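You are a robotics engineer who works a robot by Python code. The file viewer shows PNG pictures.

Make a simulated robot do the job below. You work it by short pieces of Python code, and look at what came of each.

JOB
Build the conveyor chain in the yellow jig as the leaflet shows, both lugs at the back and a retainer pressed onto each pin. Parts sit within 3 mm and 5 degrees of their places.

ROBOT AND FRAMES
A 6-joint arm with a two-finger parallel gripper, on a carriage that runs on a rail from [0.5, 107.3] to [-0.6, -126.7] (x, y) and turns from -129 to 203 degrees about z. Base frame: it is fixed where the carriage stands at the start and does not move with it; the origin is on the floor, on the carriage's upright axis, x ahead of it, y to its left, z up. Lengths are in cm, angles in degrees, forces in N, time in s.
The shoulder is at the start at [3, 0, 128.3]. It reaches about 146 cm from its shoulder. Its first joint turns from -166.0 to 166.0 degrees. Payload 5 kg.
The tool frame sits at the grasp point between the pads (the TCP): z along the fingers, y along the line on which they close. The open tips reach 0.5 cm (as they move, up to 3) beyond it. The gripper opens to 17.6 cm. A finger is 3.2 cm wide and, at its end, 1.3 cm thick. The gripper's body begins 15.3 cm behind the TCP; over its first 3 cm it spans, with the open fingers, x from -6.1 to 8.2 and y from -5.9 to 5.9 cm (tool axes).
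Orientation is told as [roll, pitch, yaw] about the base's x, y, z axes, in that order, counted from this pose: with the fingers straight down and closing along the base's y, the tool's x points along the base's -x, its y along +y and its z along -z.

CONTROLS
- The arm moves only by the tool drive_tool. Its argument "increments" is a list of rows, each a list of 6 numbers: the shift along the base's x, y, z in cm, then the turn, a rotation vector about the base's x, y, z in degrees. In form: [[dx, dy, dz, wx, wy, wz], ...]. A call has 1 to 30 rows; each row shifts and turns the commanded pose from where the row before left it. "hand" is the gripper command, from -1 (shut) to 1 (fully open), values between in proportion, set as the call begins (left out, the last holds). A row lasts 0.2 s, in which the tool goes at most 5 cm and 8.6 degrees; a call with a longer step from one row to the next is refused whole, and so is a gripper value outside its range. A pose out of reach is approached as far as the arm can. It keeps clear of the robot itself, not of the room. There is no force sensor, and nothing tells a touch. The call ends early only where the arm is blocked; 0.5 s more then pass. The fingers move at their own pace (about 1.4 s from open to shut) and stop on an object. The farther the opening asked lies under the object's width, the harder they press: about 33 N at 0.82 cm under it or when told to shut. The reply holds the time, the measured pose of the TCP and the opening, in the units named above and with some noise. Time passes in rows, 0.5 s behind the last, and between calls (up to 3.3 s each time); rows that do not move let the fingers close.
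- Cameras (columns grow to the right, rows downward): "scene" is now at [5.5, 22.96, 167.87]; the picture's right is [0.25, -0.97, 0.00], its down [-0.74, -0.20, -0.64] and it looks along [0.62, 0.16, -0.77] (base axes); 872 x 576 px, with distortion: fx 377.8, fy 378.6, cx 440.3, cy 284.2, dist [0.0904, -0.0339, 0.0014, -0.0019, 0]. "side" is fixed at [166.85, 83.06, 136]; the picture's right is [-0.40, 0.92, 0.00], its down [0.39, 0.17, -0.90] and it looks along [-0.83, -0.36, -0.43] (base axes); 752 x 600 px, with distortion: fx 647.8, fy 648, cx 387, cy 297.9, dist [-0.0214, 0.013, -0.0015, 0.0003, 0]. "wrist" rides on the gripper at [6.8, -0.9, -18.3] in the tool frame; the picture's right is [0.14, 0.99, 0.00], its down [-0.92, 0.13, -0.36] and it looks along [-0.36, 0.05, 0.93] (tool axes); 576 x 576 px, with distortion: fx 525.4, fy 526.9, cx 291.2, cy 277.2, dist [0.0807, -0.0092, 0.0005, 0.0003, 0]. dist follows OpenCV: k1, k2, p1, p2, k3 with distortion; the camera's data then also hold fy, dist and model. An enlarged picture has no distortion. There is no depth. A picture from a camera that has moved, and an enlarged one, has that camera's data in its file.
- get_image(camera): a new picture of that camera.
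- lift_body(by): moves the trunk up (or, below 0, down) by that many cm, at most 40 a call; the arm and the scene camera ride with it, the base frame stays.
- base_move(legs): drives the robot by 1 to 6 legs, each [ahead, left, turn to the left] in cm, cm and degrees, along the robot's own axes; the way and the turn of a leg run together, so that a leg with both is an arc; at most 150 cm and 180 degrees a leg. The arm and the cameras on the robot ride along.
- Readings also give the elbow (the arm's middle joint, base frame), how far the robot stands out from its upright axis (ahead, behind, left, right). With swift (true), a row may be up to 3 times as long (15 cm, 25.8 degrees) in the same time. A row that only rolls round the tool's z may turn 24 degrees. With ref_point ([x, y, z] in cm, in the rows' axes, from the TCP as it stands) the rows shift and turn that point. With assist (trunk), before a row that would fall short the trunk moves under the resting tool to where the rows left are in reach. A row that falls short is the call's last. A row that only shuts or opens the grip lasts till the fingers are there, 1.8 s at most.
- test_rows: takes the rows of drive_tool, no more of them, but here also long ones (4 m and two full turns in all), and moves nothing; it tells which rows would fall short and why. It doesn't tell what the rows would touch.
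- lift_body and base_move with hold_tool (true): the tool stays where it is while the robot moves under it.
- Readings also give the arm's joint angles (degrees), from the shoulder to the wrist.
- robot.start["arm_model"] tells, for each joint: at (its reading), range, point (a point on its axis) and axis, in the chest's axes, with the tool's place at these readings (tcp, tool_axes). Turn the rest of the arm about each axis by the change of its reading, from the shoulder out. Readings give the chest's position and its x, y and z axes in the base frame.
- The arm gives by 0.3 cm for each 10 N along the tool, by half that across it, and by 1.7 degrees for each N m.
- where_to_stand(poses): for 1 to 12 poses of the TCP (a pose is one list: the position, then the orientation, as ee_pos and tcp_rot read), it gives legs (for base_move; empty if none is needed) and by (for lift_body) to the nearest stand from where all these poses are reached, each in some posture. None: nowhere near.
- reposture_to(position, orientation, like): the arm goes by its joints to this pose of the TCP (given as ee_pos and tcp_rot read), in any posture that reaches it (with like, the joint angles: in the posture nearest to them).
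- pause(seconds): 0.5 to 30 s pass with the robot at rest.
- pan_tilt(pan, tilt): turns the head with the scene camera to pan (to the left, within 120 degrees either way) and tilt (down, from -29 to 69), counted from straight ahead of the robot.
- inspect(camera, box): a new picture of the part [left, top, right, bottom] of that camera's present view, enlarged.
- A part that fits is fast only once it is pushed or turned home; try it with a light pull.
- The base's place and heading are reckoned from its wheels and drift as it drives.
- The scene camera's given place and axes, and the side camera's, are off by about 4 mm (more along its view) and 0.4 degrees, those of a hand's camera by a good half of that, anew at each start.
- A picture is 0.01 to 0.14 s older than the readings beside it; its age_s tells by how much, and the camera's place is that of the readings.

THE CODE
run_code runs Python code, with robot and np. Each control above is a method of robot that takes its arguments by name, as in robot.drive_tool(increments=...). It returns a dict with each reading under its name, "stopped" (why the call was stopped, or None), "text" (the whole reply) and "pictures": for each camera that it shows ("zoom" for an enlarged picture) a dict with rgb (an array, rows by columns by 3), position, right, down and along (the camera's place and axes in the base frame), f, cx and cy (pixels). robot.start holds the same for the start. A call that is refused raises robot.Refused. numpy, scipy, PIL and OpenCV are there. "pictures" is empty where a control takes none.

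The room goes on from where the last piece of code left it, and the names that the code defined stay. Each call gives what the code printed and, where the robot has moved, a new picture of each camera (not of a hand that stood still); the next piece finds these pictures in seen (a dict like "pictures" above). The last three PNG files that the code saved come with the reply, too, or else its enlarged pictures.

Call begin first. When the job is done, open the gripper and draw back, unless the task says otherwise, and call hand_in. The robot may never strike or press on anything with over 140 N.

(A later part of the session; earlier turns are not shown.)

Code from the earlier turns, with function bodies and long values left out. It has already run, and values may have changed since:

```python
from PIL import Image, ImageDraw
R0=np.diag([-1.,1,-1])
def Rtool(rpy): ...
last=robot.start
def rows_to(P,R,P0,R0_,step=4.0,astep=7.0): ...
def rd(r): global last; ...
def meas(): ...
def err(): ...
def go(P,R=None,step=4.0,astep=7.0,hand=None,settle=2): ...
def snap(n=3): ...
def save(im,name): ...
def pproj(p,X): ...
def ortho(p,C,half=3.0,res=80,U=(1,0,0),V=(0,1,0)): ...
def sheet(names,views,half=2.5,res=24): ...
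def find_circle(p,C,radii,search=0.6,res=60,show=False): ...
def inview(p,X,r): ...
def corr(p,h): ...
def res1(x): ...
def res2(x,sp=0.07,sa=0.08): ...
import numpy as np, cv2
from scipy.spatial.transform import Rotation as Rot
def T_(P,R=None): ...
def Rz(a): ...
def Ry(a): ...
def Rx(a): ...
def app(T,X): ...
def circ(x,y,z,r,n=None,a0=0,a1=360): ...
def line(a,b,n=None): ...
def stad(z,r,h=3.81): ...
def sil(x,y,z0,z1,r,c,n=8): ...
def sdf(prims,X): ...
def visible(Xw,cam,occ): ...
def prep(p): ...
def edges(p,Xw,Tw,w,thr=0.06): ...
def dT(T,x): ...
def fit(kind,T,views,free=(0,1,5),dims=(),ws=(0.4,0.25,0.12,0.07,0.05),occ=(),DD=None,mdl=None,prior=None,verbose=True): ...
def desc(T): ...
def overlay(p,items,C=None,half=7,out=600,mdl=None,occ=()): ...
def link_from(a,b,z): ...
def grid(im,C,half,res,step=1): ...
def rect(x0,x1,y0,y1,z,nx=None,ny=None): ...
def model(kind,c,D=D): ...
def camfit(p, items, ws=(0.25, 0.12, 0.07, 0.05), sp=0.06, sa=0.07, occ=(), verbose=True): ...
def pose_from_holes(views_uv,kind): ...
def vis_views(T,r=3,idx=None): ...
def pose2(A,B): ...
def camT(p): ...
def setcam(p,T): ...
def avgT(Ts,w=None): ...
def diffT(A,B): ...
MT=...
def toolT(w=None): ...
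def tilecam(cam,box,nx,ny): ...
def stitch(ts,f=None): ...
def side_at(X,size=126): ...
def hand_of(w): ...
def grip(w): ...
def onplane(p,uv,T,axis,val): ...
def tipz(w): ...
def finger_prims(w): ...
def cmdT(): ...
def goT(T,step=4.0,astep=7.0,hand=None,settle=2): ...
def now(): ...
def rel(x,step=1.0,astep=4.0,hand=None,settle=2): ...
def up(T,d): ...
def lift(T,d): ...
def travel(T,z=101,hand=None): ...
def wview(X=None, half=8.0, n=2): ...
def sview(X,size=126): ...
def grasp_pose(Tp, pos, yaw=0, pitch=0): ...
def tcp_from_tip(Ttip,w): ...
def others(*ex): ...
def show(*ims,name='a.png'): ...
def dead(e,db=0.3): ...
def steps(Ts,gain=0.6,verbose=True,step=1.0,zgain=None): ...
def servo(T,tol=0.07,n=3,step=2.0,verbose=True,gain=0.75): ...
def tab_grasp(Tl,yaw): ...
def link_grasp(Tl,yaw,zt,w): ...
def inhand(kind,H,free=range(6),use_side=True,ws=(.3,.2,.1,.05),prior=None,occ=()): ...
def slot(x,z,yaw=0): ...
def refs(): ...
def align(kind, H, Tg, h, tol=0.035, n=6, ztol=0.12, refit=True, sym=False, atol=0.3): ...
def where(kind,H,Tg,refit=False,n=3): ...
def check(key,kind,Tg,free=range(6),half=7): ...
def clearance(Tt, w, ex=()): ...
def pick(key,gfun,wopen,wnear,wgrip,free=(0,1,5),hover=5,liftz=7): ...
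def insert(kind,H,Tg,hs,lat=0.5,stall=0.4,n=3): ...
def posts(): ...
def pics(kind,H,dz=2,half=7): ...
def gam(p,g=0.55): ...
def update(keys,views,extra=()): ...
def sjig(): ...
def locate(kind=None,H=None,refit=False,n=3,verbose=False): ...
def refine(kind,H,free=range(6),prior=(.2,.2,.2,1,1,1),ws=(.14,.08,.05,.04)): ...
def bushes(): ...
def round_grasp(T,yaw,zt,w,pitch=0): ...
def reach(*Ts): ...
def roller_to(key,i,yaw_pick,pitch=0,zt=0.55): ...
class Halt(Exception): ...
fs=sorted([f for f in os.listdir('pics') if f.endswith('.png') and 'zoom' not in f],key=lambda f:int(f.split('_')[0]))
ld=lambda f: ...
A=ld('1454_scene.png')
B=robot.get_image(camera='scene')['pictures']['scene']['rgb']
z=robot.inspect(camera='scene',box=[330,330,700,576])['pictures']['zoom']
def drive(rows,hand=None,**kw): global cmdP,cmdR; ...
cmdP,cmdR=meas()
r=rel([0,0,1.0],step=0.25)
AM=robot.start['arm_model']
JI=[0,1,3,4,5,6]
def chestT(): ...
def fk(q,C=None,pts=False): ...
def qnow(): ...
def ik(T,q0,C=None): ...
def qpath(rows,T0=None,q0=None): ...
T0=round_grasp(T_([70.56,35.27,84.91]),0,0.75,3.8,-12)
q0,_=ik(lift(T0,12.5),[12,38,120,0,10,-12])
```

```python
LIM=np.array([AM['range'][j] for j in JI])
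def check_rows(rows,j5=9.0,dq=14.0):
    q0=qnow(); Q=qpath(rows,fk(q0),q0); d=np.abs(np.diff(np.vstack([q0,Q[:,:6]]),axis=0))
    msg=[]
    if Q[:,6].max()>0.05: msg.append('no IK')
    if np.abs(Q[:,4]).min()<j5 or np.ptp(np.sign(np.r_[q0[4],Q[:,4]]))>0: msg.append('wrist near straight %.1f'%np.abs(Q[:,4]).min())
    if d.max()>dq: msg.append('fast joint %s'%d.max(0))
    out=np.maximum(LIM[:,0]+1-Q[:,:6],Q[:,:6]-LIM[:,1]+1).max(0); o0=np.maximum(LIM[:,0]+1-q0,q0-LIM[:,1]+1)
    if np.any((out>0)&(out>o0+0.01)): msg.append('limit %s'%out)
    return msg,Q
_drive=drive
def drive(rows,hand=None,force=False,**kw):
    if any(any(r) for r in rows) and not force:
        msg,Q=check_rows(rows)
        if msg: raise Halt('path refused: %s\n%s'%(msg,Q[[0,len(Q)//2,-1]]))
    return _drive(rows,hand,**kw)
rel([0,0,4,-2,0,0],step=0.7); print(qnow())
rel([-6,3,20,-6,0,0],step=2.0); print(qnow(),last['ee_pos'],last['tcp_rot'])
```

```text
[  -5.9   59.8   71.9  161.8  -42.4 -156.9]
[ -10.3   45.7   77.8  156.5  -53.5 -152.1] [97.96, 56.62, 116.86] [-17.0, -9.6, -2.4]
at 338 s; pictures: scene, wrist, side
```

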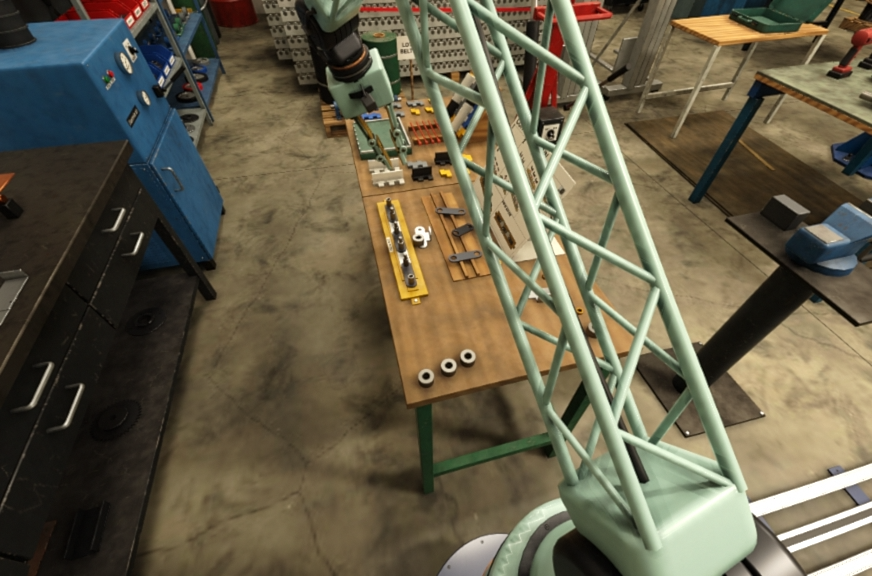

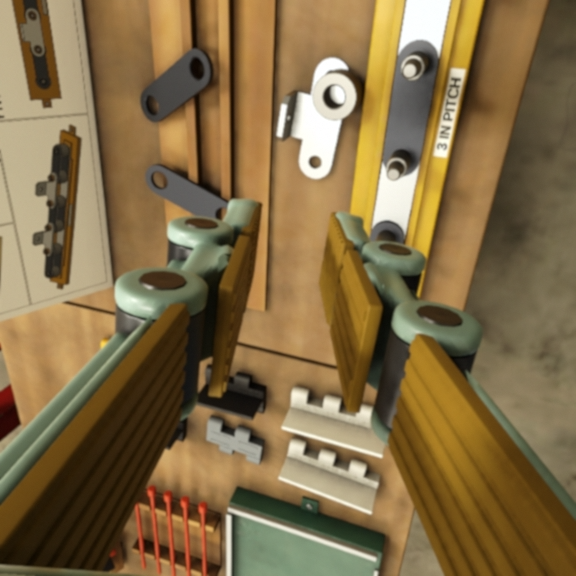

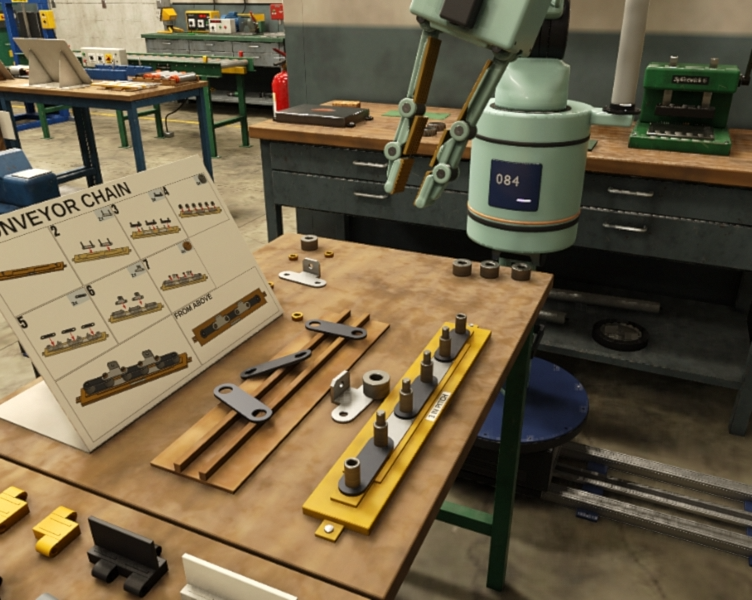

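```python
rel([-8,4,6,0,0,0],step=2.0)
qt,e=ik(T_([88,62,123],Rtool([0,0,0])),[-8,40,90,0,50,8]); print(qt,e)
try:
    r=rd(robot.reposture_to(position=[88,62,123],orientation=[0,0,0],like=[float(v) for v in(qt[0],qt[1],0,qt[2],qt[3],qt[4],qt[5])])); print(r['text'])
    cmdP,cmdR=meas()
except robot.Refused as ex: print('refused',ex)
```

```text
[-7.92 37.54 83.96 -0.   58.49  8.11] 0.0016903886737793528
time_s: 347.5
ee_pos: [88.02, 61.97, 122.95]
tcp_rot: [0.3, 0.1, 0.2]
grip_width: 2.8
joint angles: [-7.8, 37.6, 0.0, 83.9, 0.3, 58.5, 7.7]
elbow: [46.02, 55.96, 176.87]
trunk travel left (down, up): [-25.0, 10.0]
robot x, y, heading: [0.41, 49.87, 0.2]
stands out: [93.9, 24.7, 80.5, 199.7]
chest position: [0.25, 49.91, 128.27]
chest axes: [[1.0, 0.0034, 0.0001], [-0.0034, 1.0, 0.0], [-0.0001, 0.0, 1.0]]
head pan, tilt: [-14.9, 48.0]
at 348 s; pictures: scene, wrist, side
```

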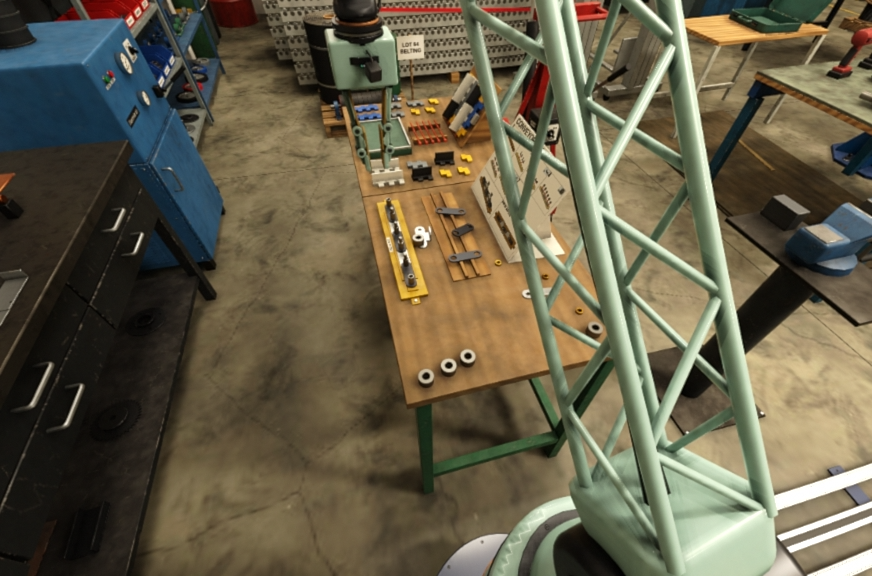

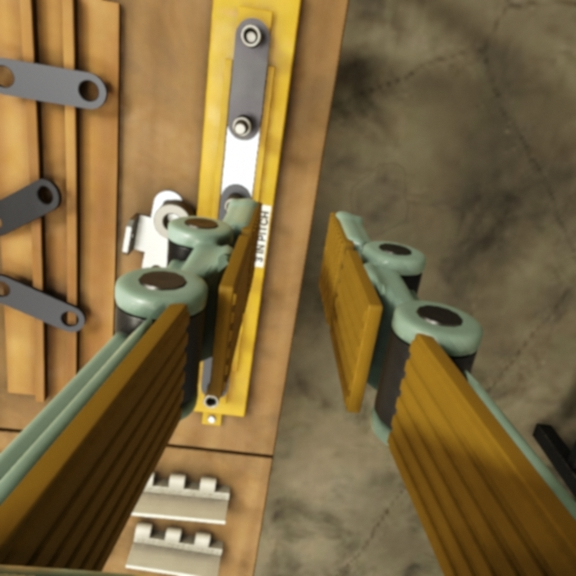

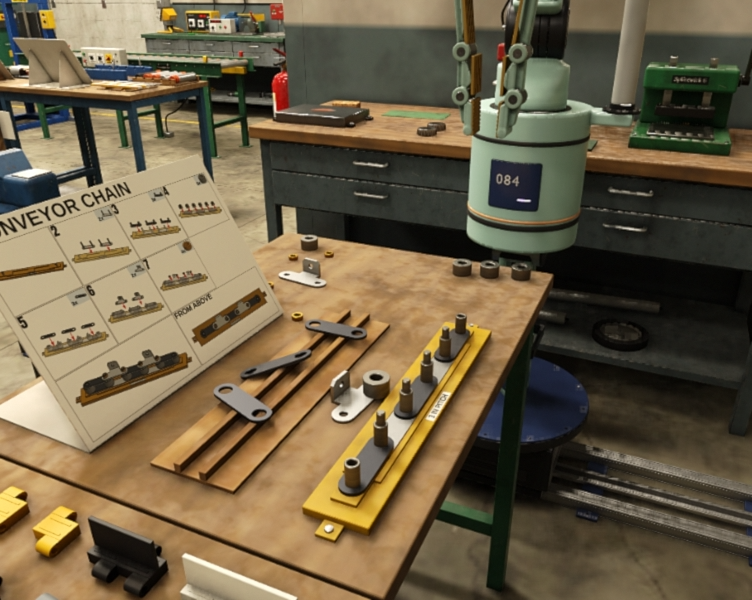

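```python
grip(17.6)
z=robot.inspect(camera='side',box=[420,330,752,600])['pictures']['zoom']; save(z['rgb'],'a.png')
views=[]
for pan,tilt in[(-50,65),(40,65),(-110,60),(110,60)]:
    rd(robot.pan_tilt(pan=pan,tilt=tilt)); views.append(robot.get_image(camera='scene')['pictures']['scene'])
save(np.vstack([np.hstack([v['rgb'] for v in views[:2]]),np.hstack([v['rgb'] for v in views[2:]])]),'b.png')
```

```text
at 359 s; pictures: scene, wrist, side, a.png, b.png
```

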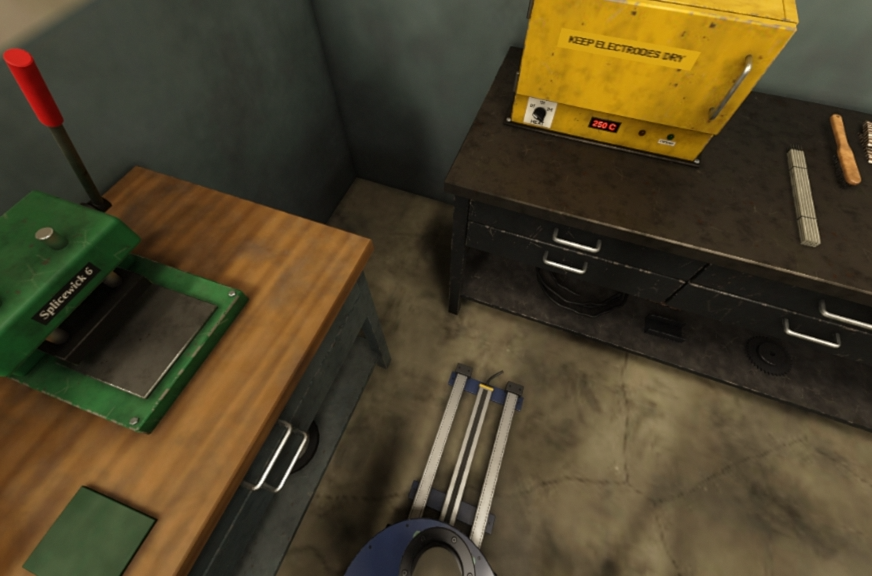

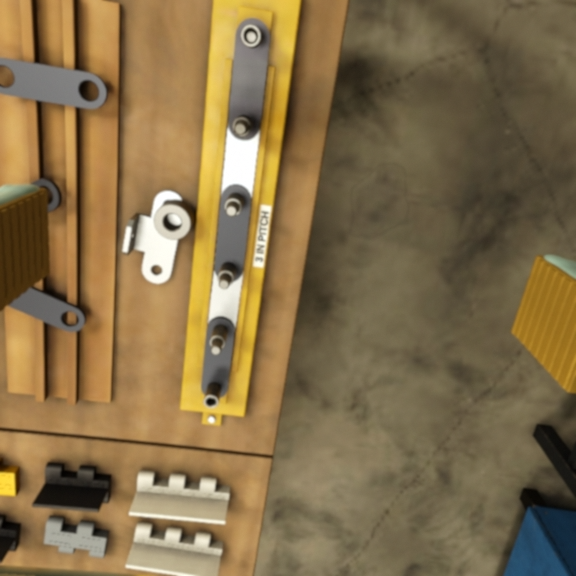

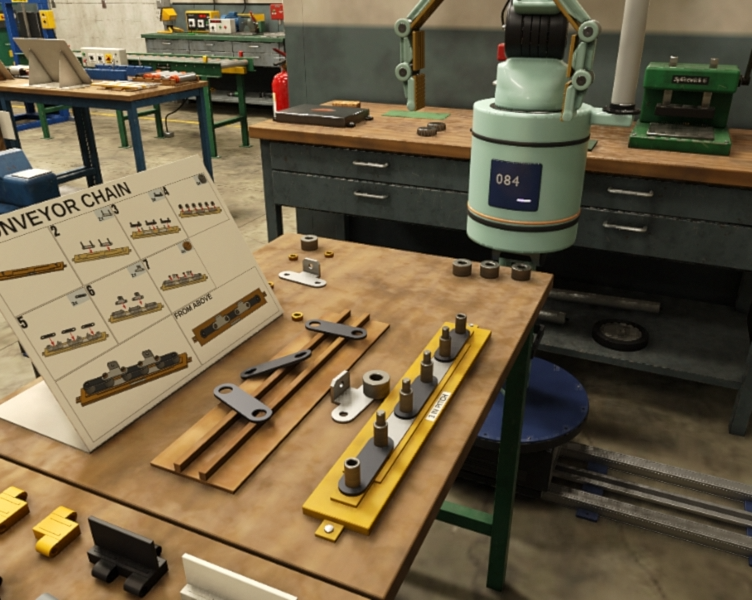

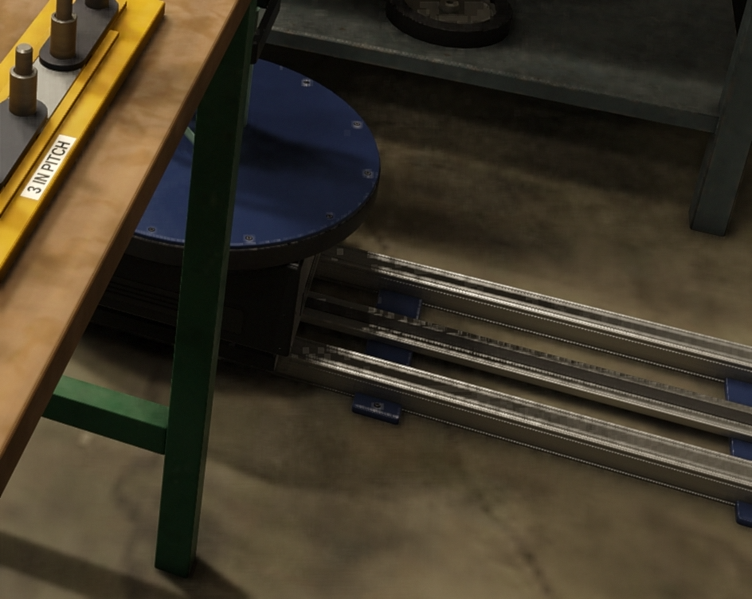

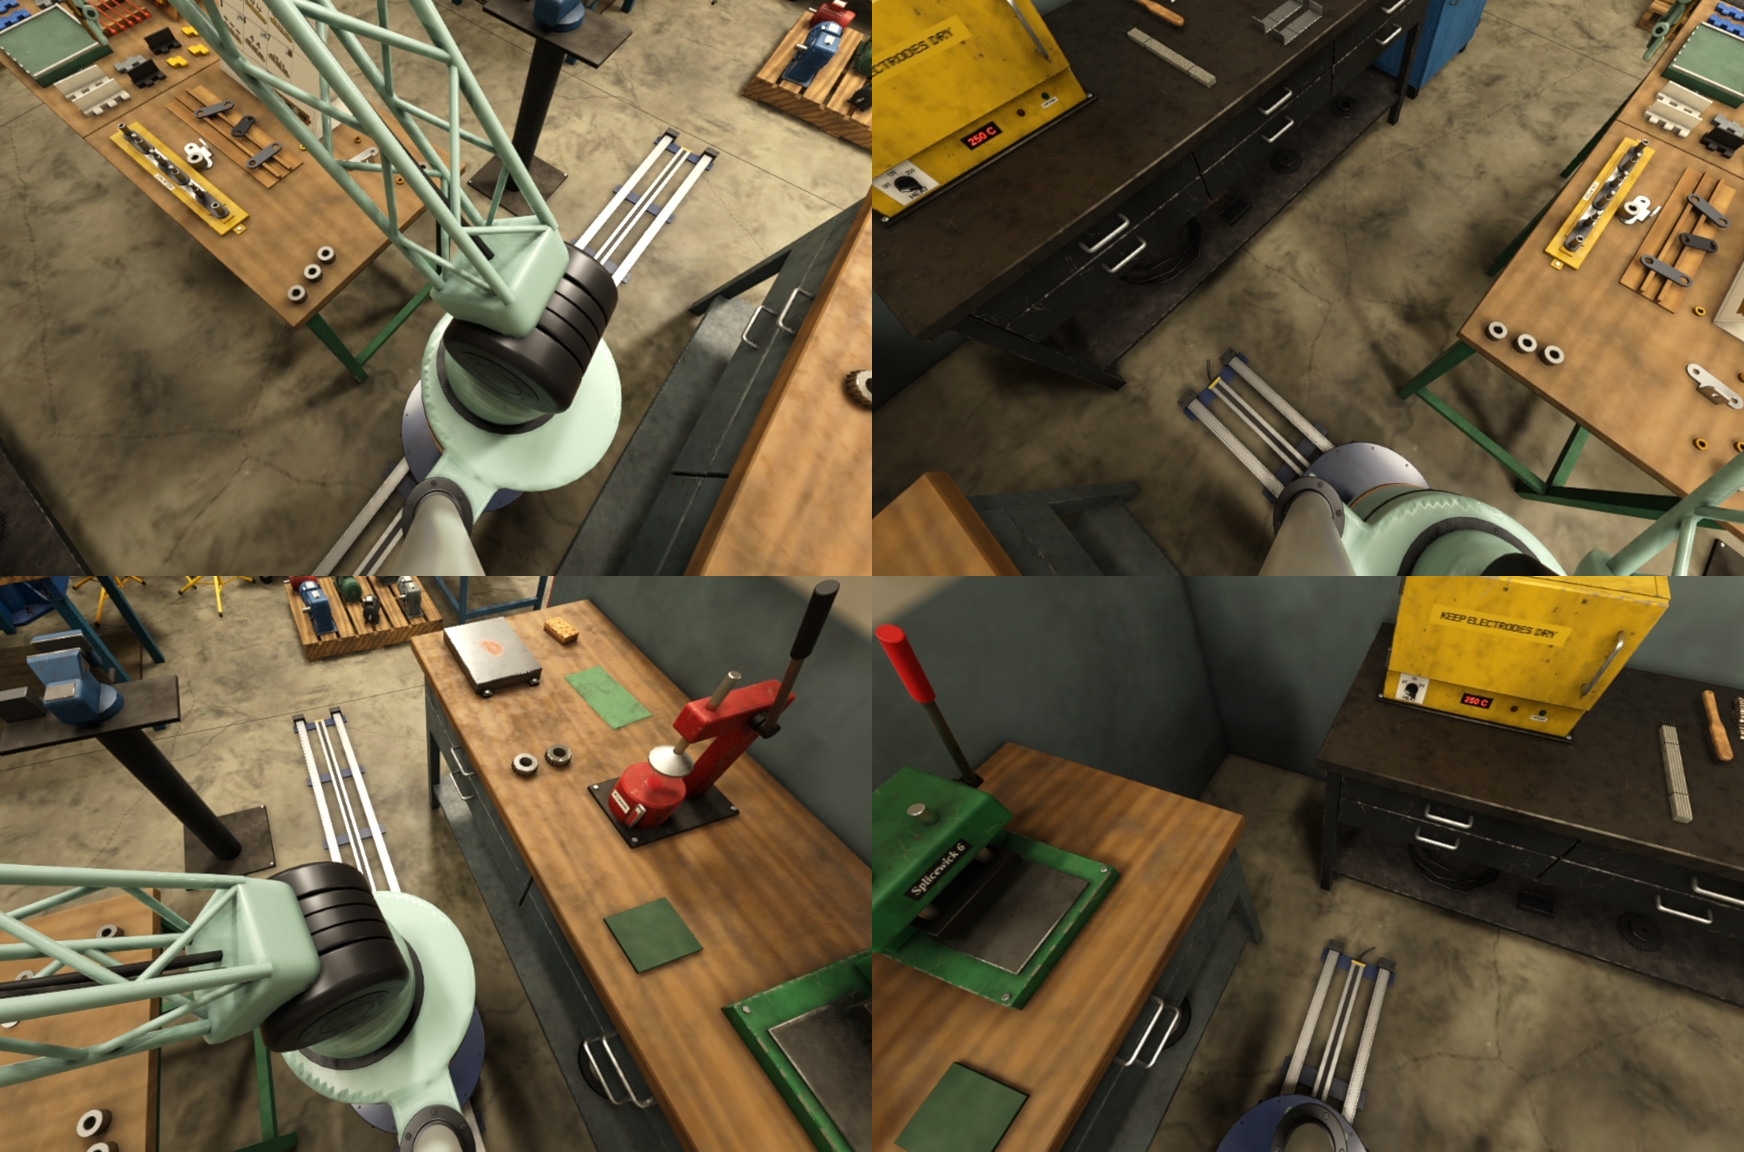

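```python
rd(robot.pan_tilt(pan=-15,tilt=52))
go([60,45,123],[0,0,0]); go([40,10,123],[0,0,-40],step=3)
def wfull(n=2):
    T=now(); p=setcam(stitch(tilecam('wrist',[0,0,576,576],n,n)),T@MT); return p
w1=wfull(); print(qnow())
go([36,10,123],[0,22,-40],step=3); w2=wfull(); print(qnow())
save(w1['rgb'],'a.png'); save(w2['rgb'],'b.png')
```

```text
[ 47.5  14.7 126.   -0.2  39.3  -6.9]
[ 48.6  22.7 116.   -3.8  62.7  -5.9]
at 369 s; pictures: scene, wrist, side, a.png, b.png
```

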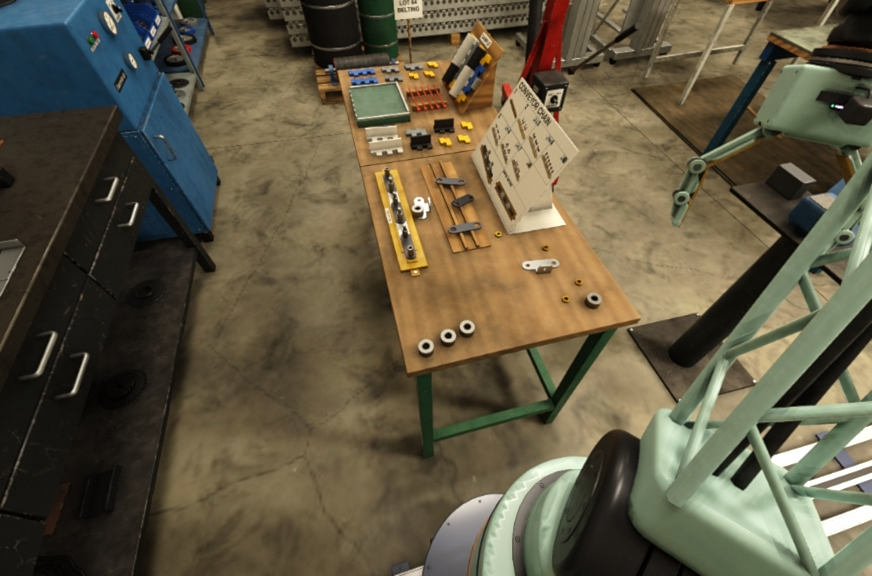

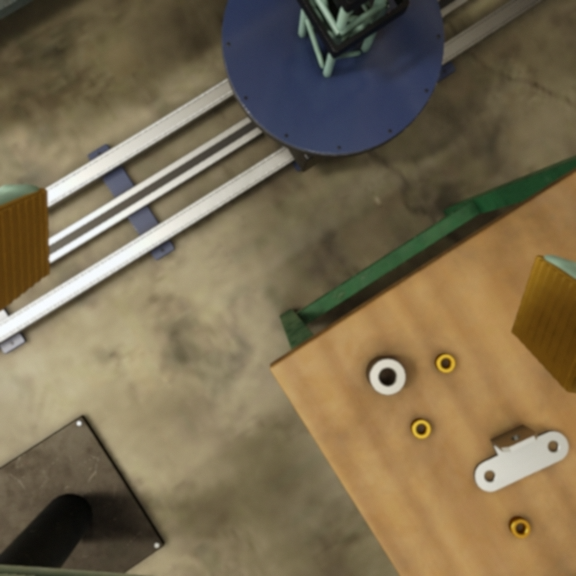

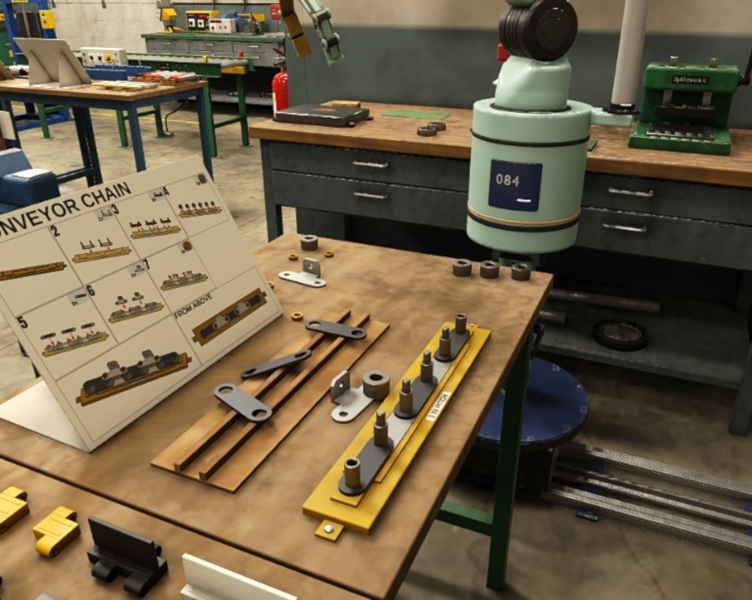

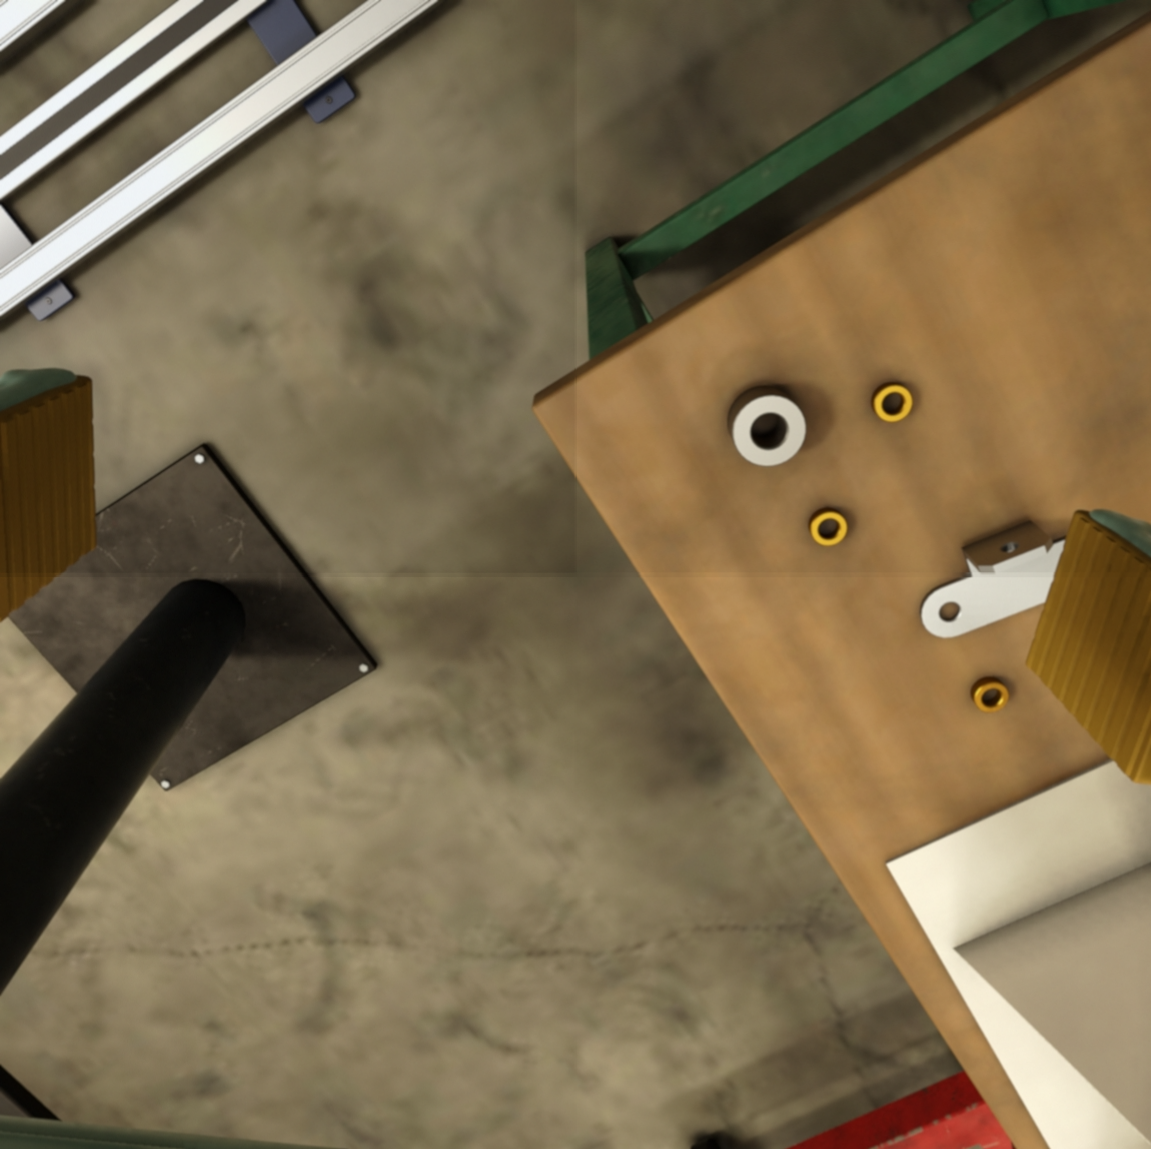

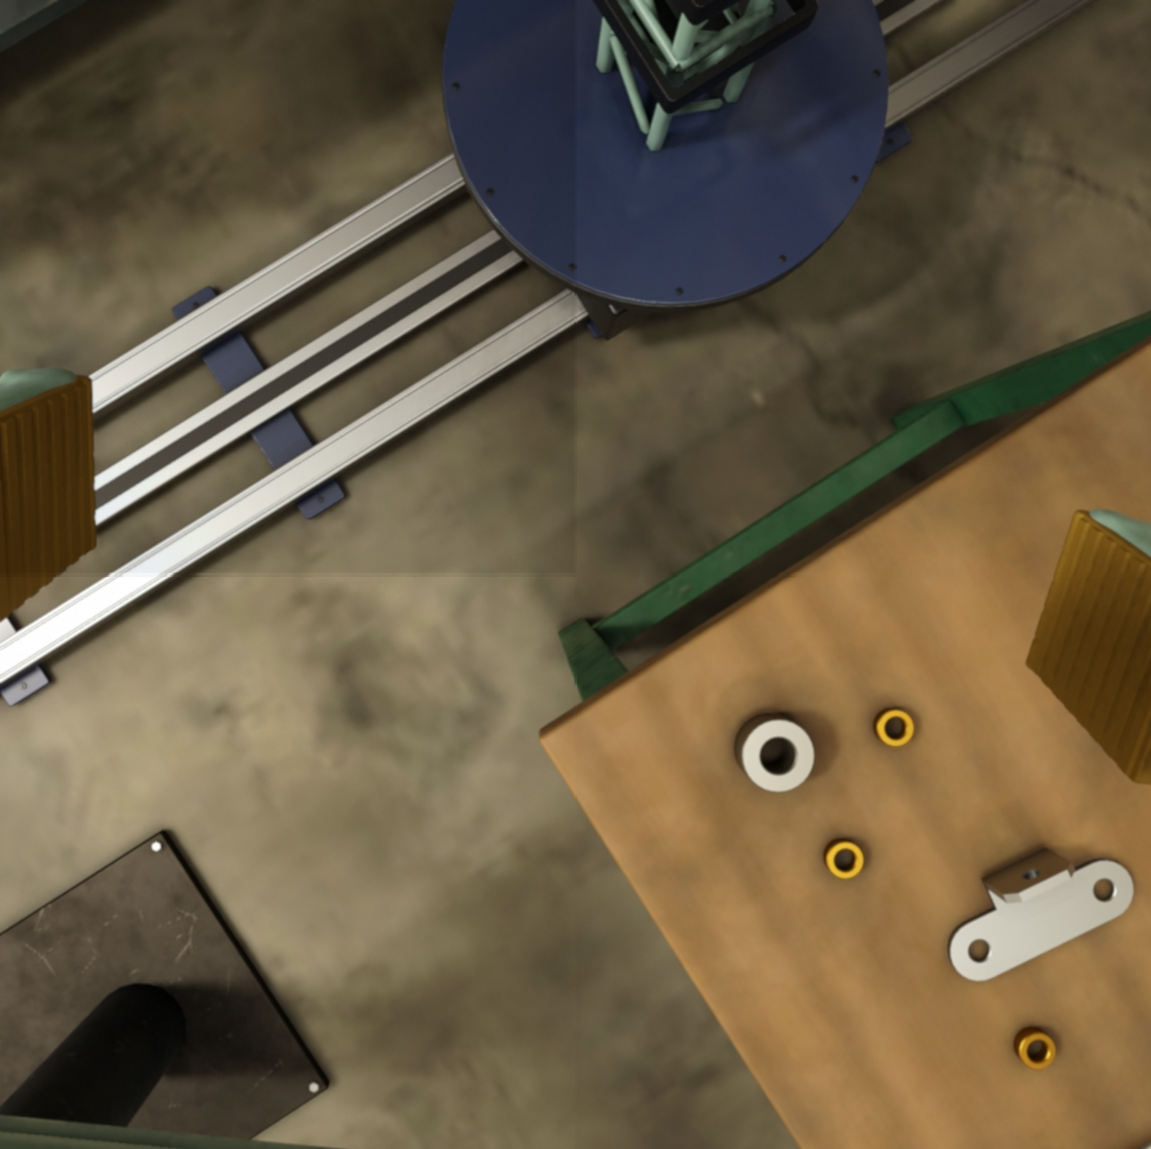

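```python
go([34,6,121],[0,48,-20],step=3); w3=wfull(); print(qnow())
rd(robot.pan_tilt(pan=-15,tilt=48))
def dif(A,B):
    A=cv2.GaussianBlur(A.astype(np.float32),(0,0),1.2);B=cv2.GaussianBlur(B.astype(np.float32),(0,0),1.2)
    a=np.log(A.mean(2)+15);b=np.log(B.mean(2)+15); d=a-b; d-=cv2.medianBlur(((d*60)+128).clip(0,255).astype(np.uint8),31)/60.-128/60.
    return cv2.cvtColor((np.abs(d)*600).clip(0,255).astype(np.uint8),cv2.COLOR_GRAY2RGB)
sc_now=robot.get_image(camera='scene')['pictures']['scene']['rgb']; sd_now=robot.get_image(camera='side')['pictures']['side']['rgb']
sc=[f for f in fs if 'scene' in f]; print(sc)
save(np.hstack([dif(sc_now,ld(sc[-3])),sc_now]),'a.png')
save(np.hstack([dif(sd_now,ld('1454_side.png')),sd_now]),'b.png')
save(gam(w3,0.7)['rgb'],'c.png')
```

```text
[ 44.2  36.7 104.9 -17.8  83.7 -14.4]
['000_scene.png', '001_scene.png', '015_scene.png', '018_scene.png', '021_scene.png', '042_scene.png', '088_scene.png', '155_scene.png', '211_scene.png', '225_scene.png', '252_scene.png', '273_scene.png', '311_scene.png', '329_scene.png', '373_scene.png', '410_scene.png', '462_scene.png', '498_scene.png', '523_scene.png', '617_scene.png', '644_scene.png', '671_scene.png', '689_scene.png', '771_scene.png', '823_scene.png', '905_scene.png', '1031_scene.png', '1135_scene.png', '1237_scene.png', '1341_scene.png', '1427_scene.png', '1454_scene.png', '1599_scene.png']
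at 372 s; pictures: scene, wrist, side, a.png, b.png, c.png
```

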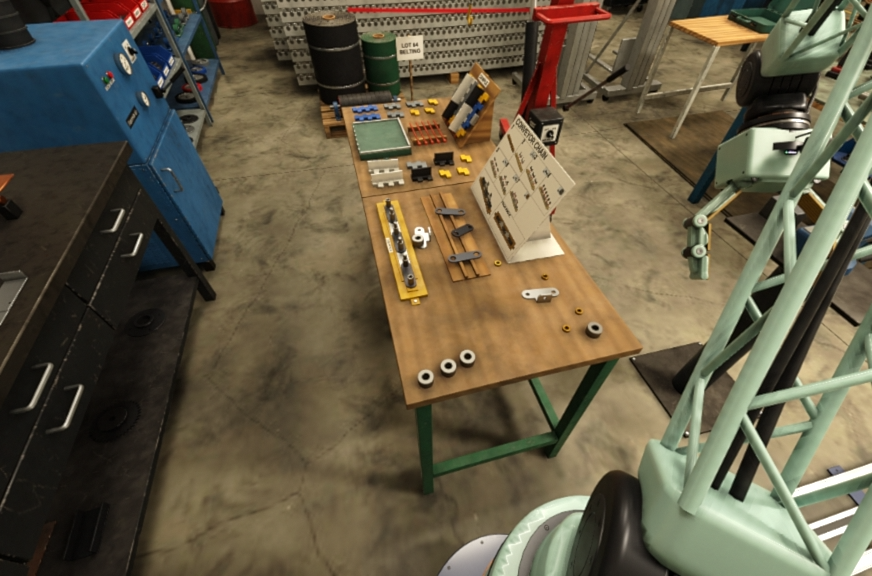

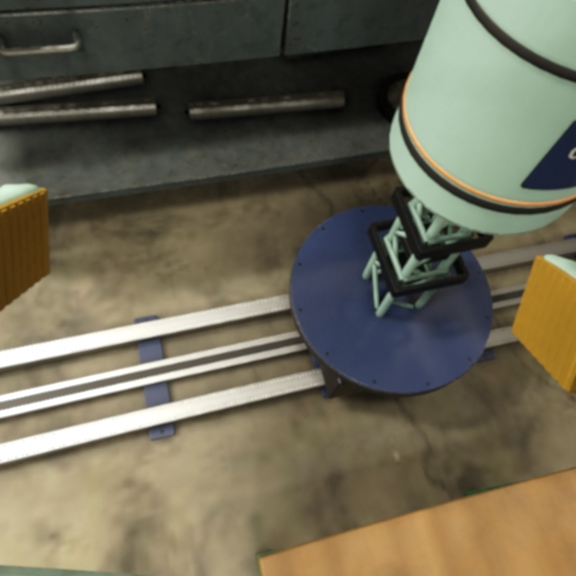

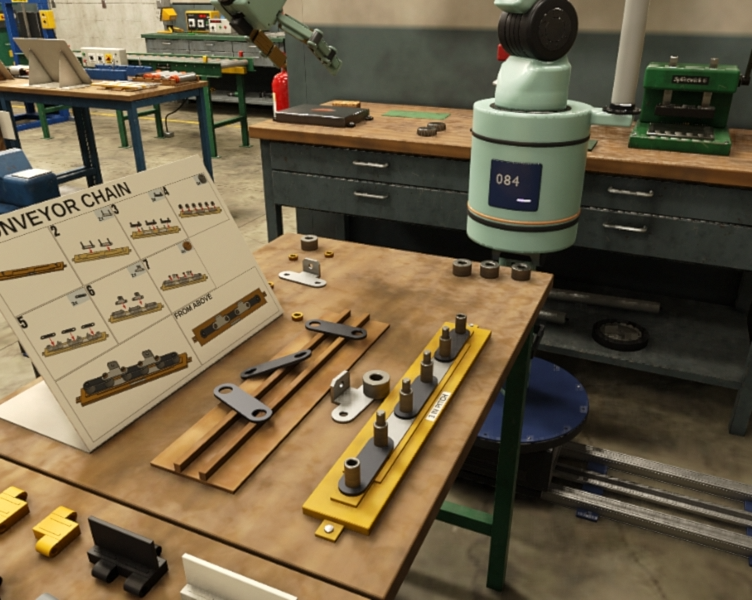

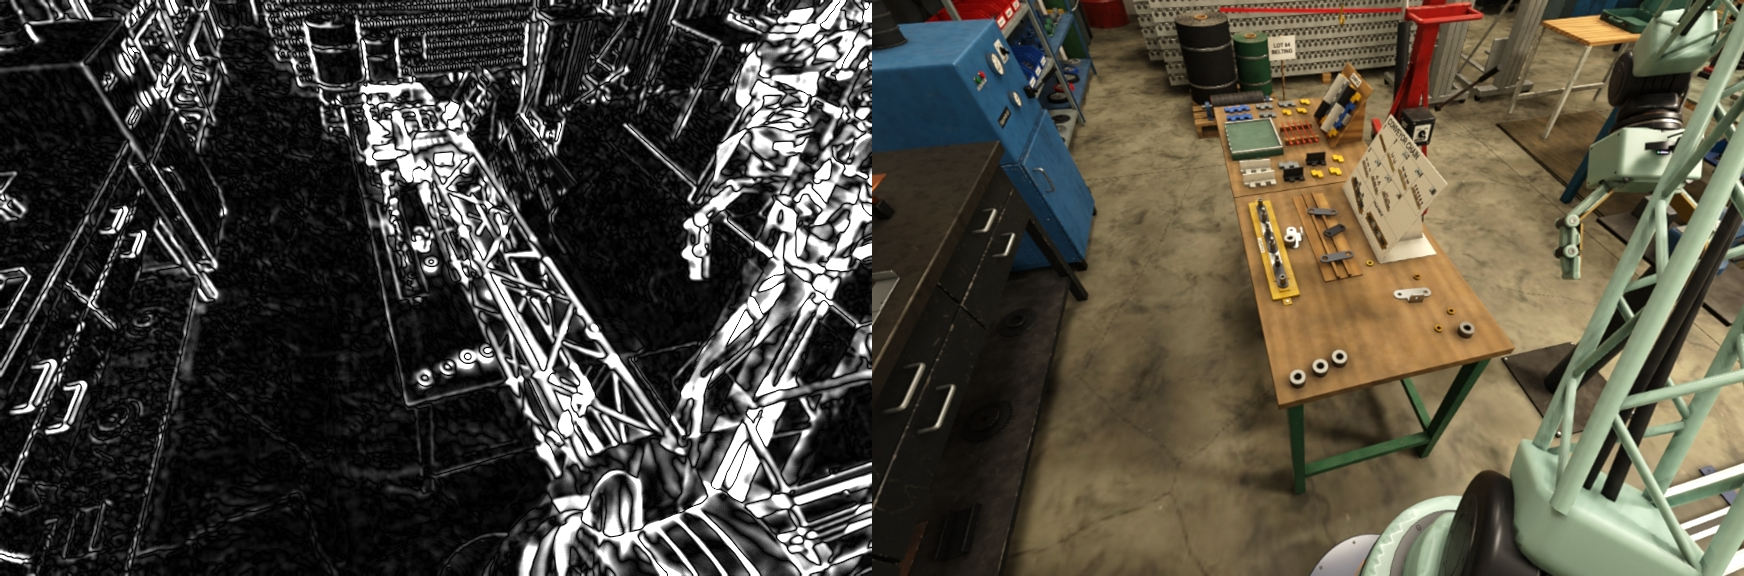

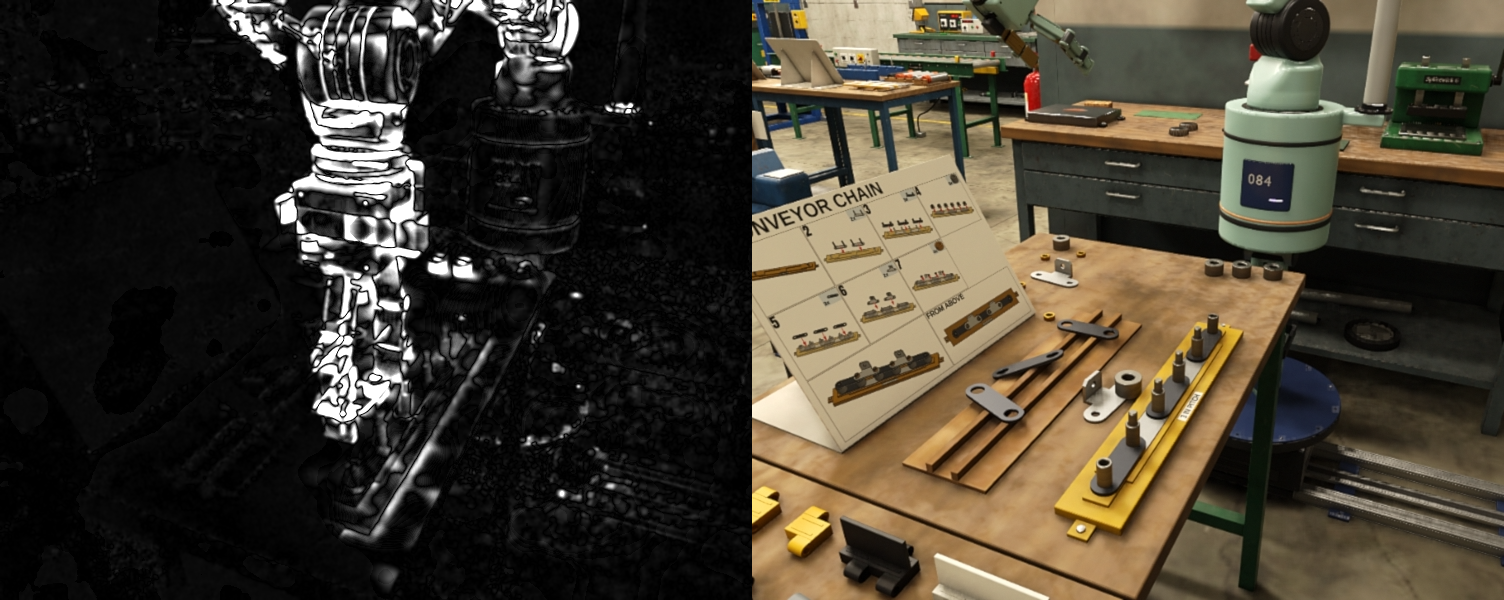

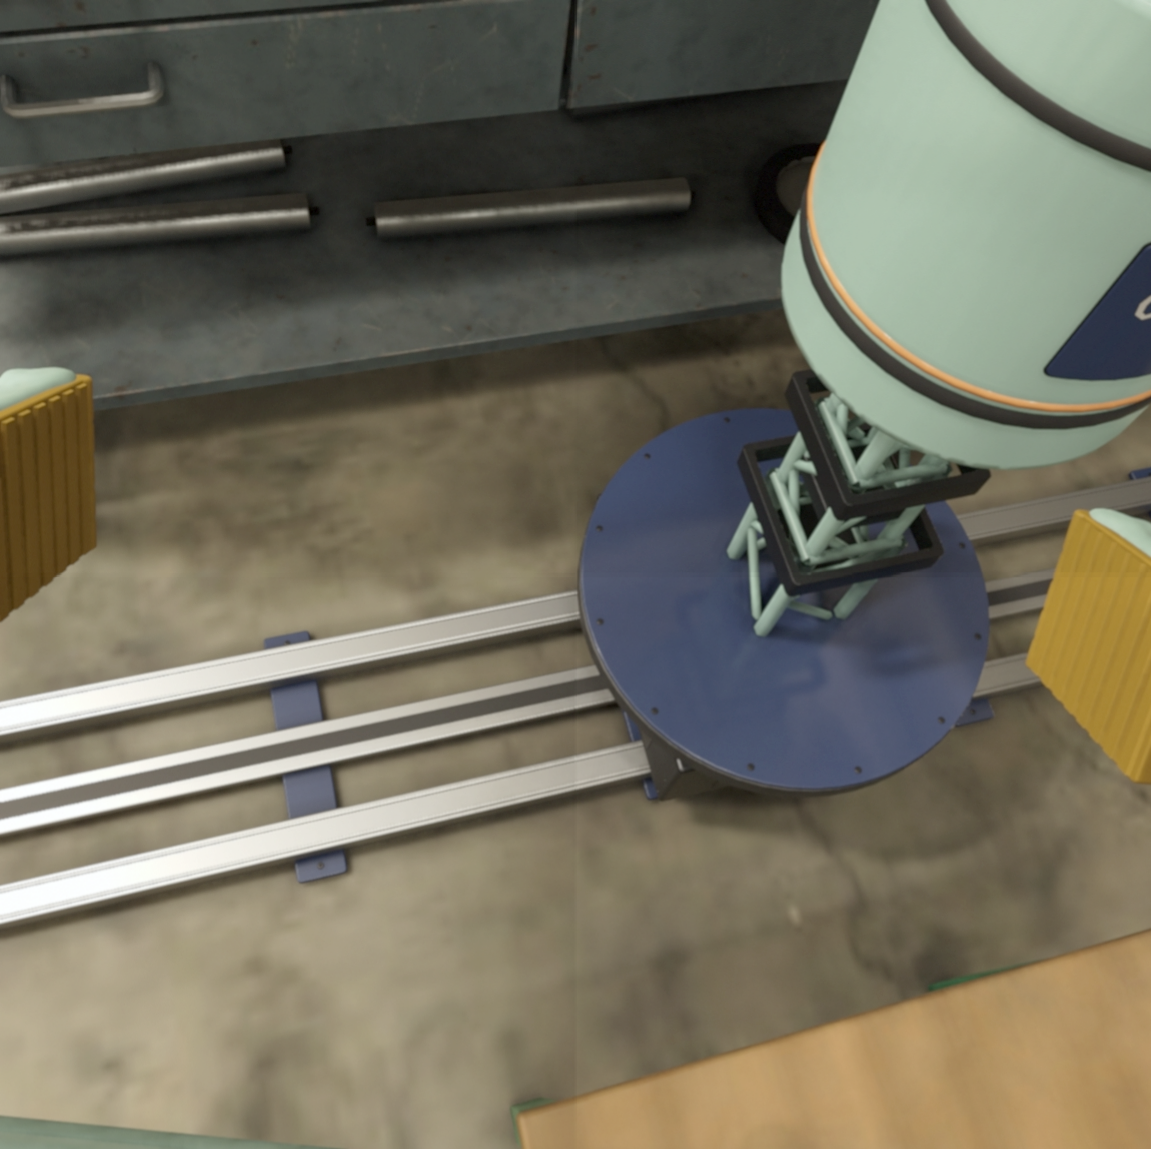

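```python
def sweep(pan,tilt,n=2):
    rd(robot.pan_tilt(pan=pan,tilt=tilt)); return stitch(tilecam('scene',[0,0,872,576],n,n))
a=sweep(30,55); b=sweep(100,62); 
save(gam(a,0.7)['rgb'],'a.png'); save(gam(b,0.7)['rgb'],'b.png')
go([60,45,121],[0,0,0],step=3)
c=sweep(-85,52); save(gam(c,0.8)['rgb'],'c.png')
```

```text
at 382 s; pictures: scene, wrist, side, a.png, b.png, c.png
```

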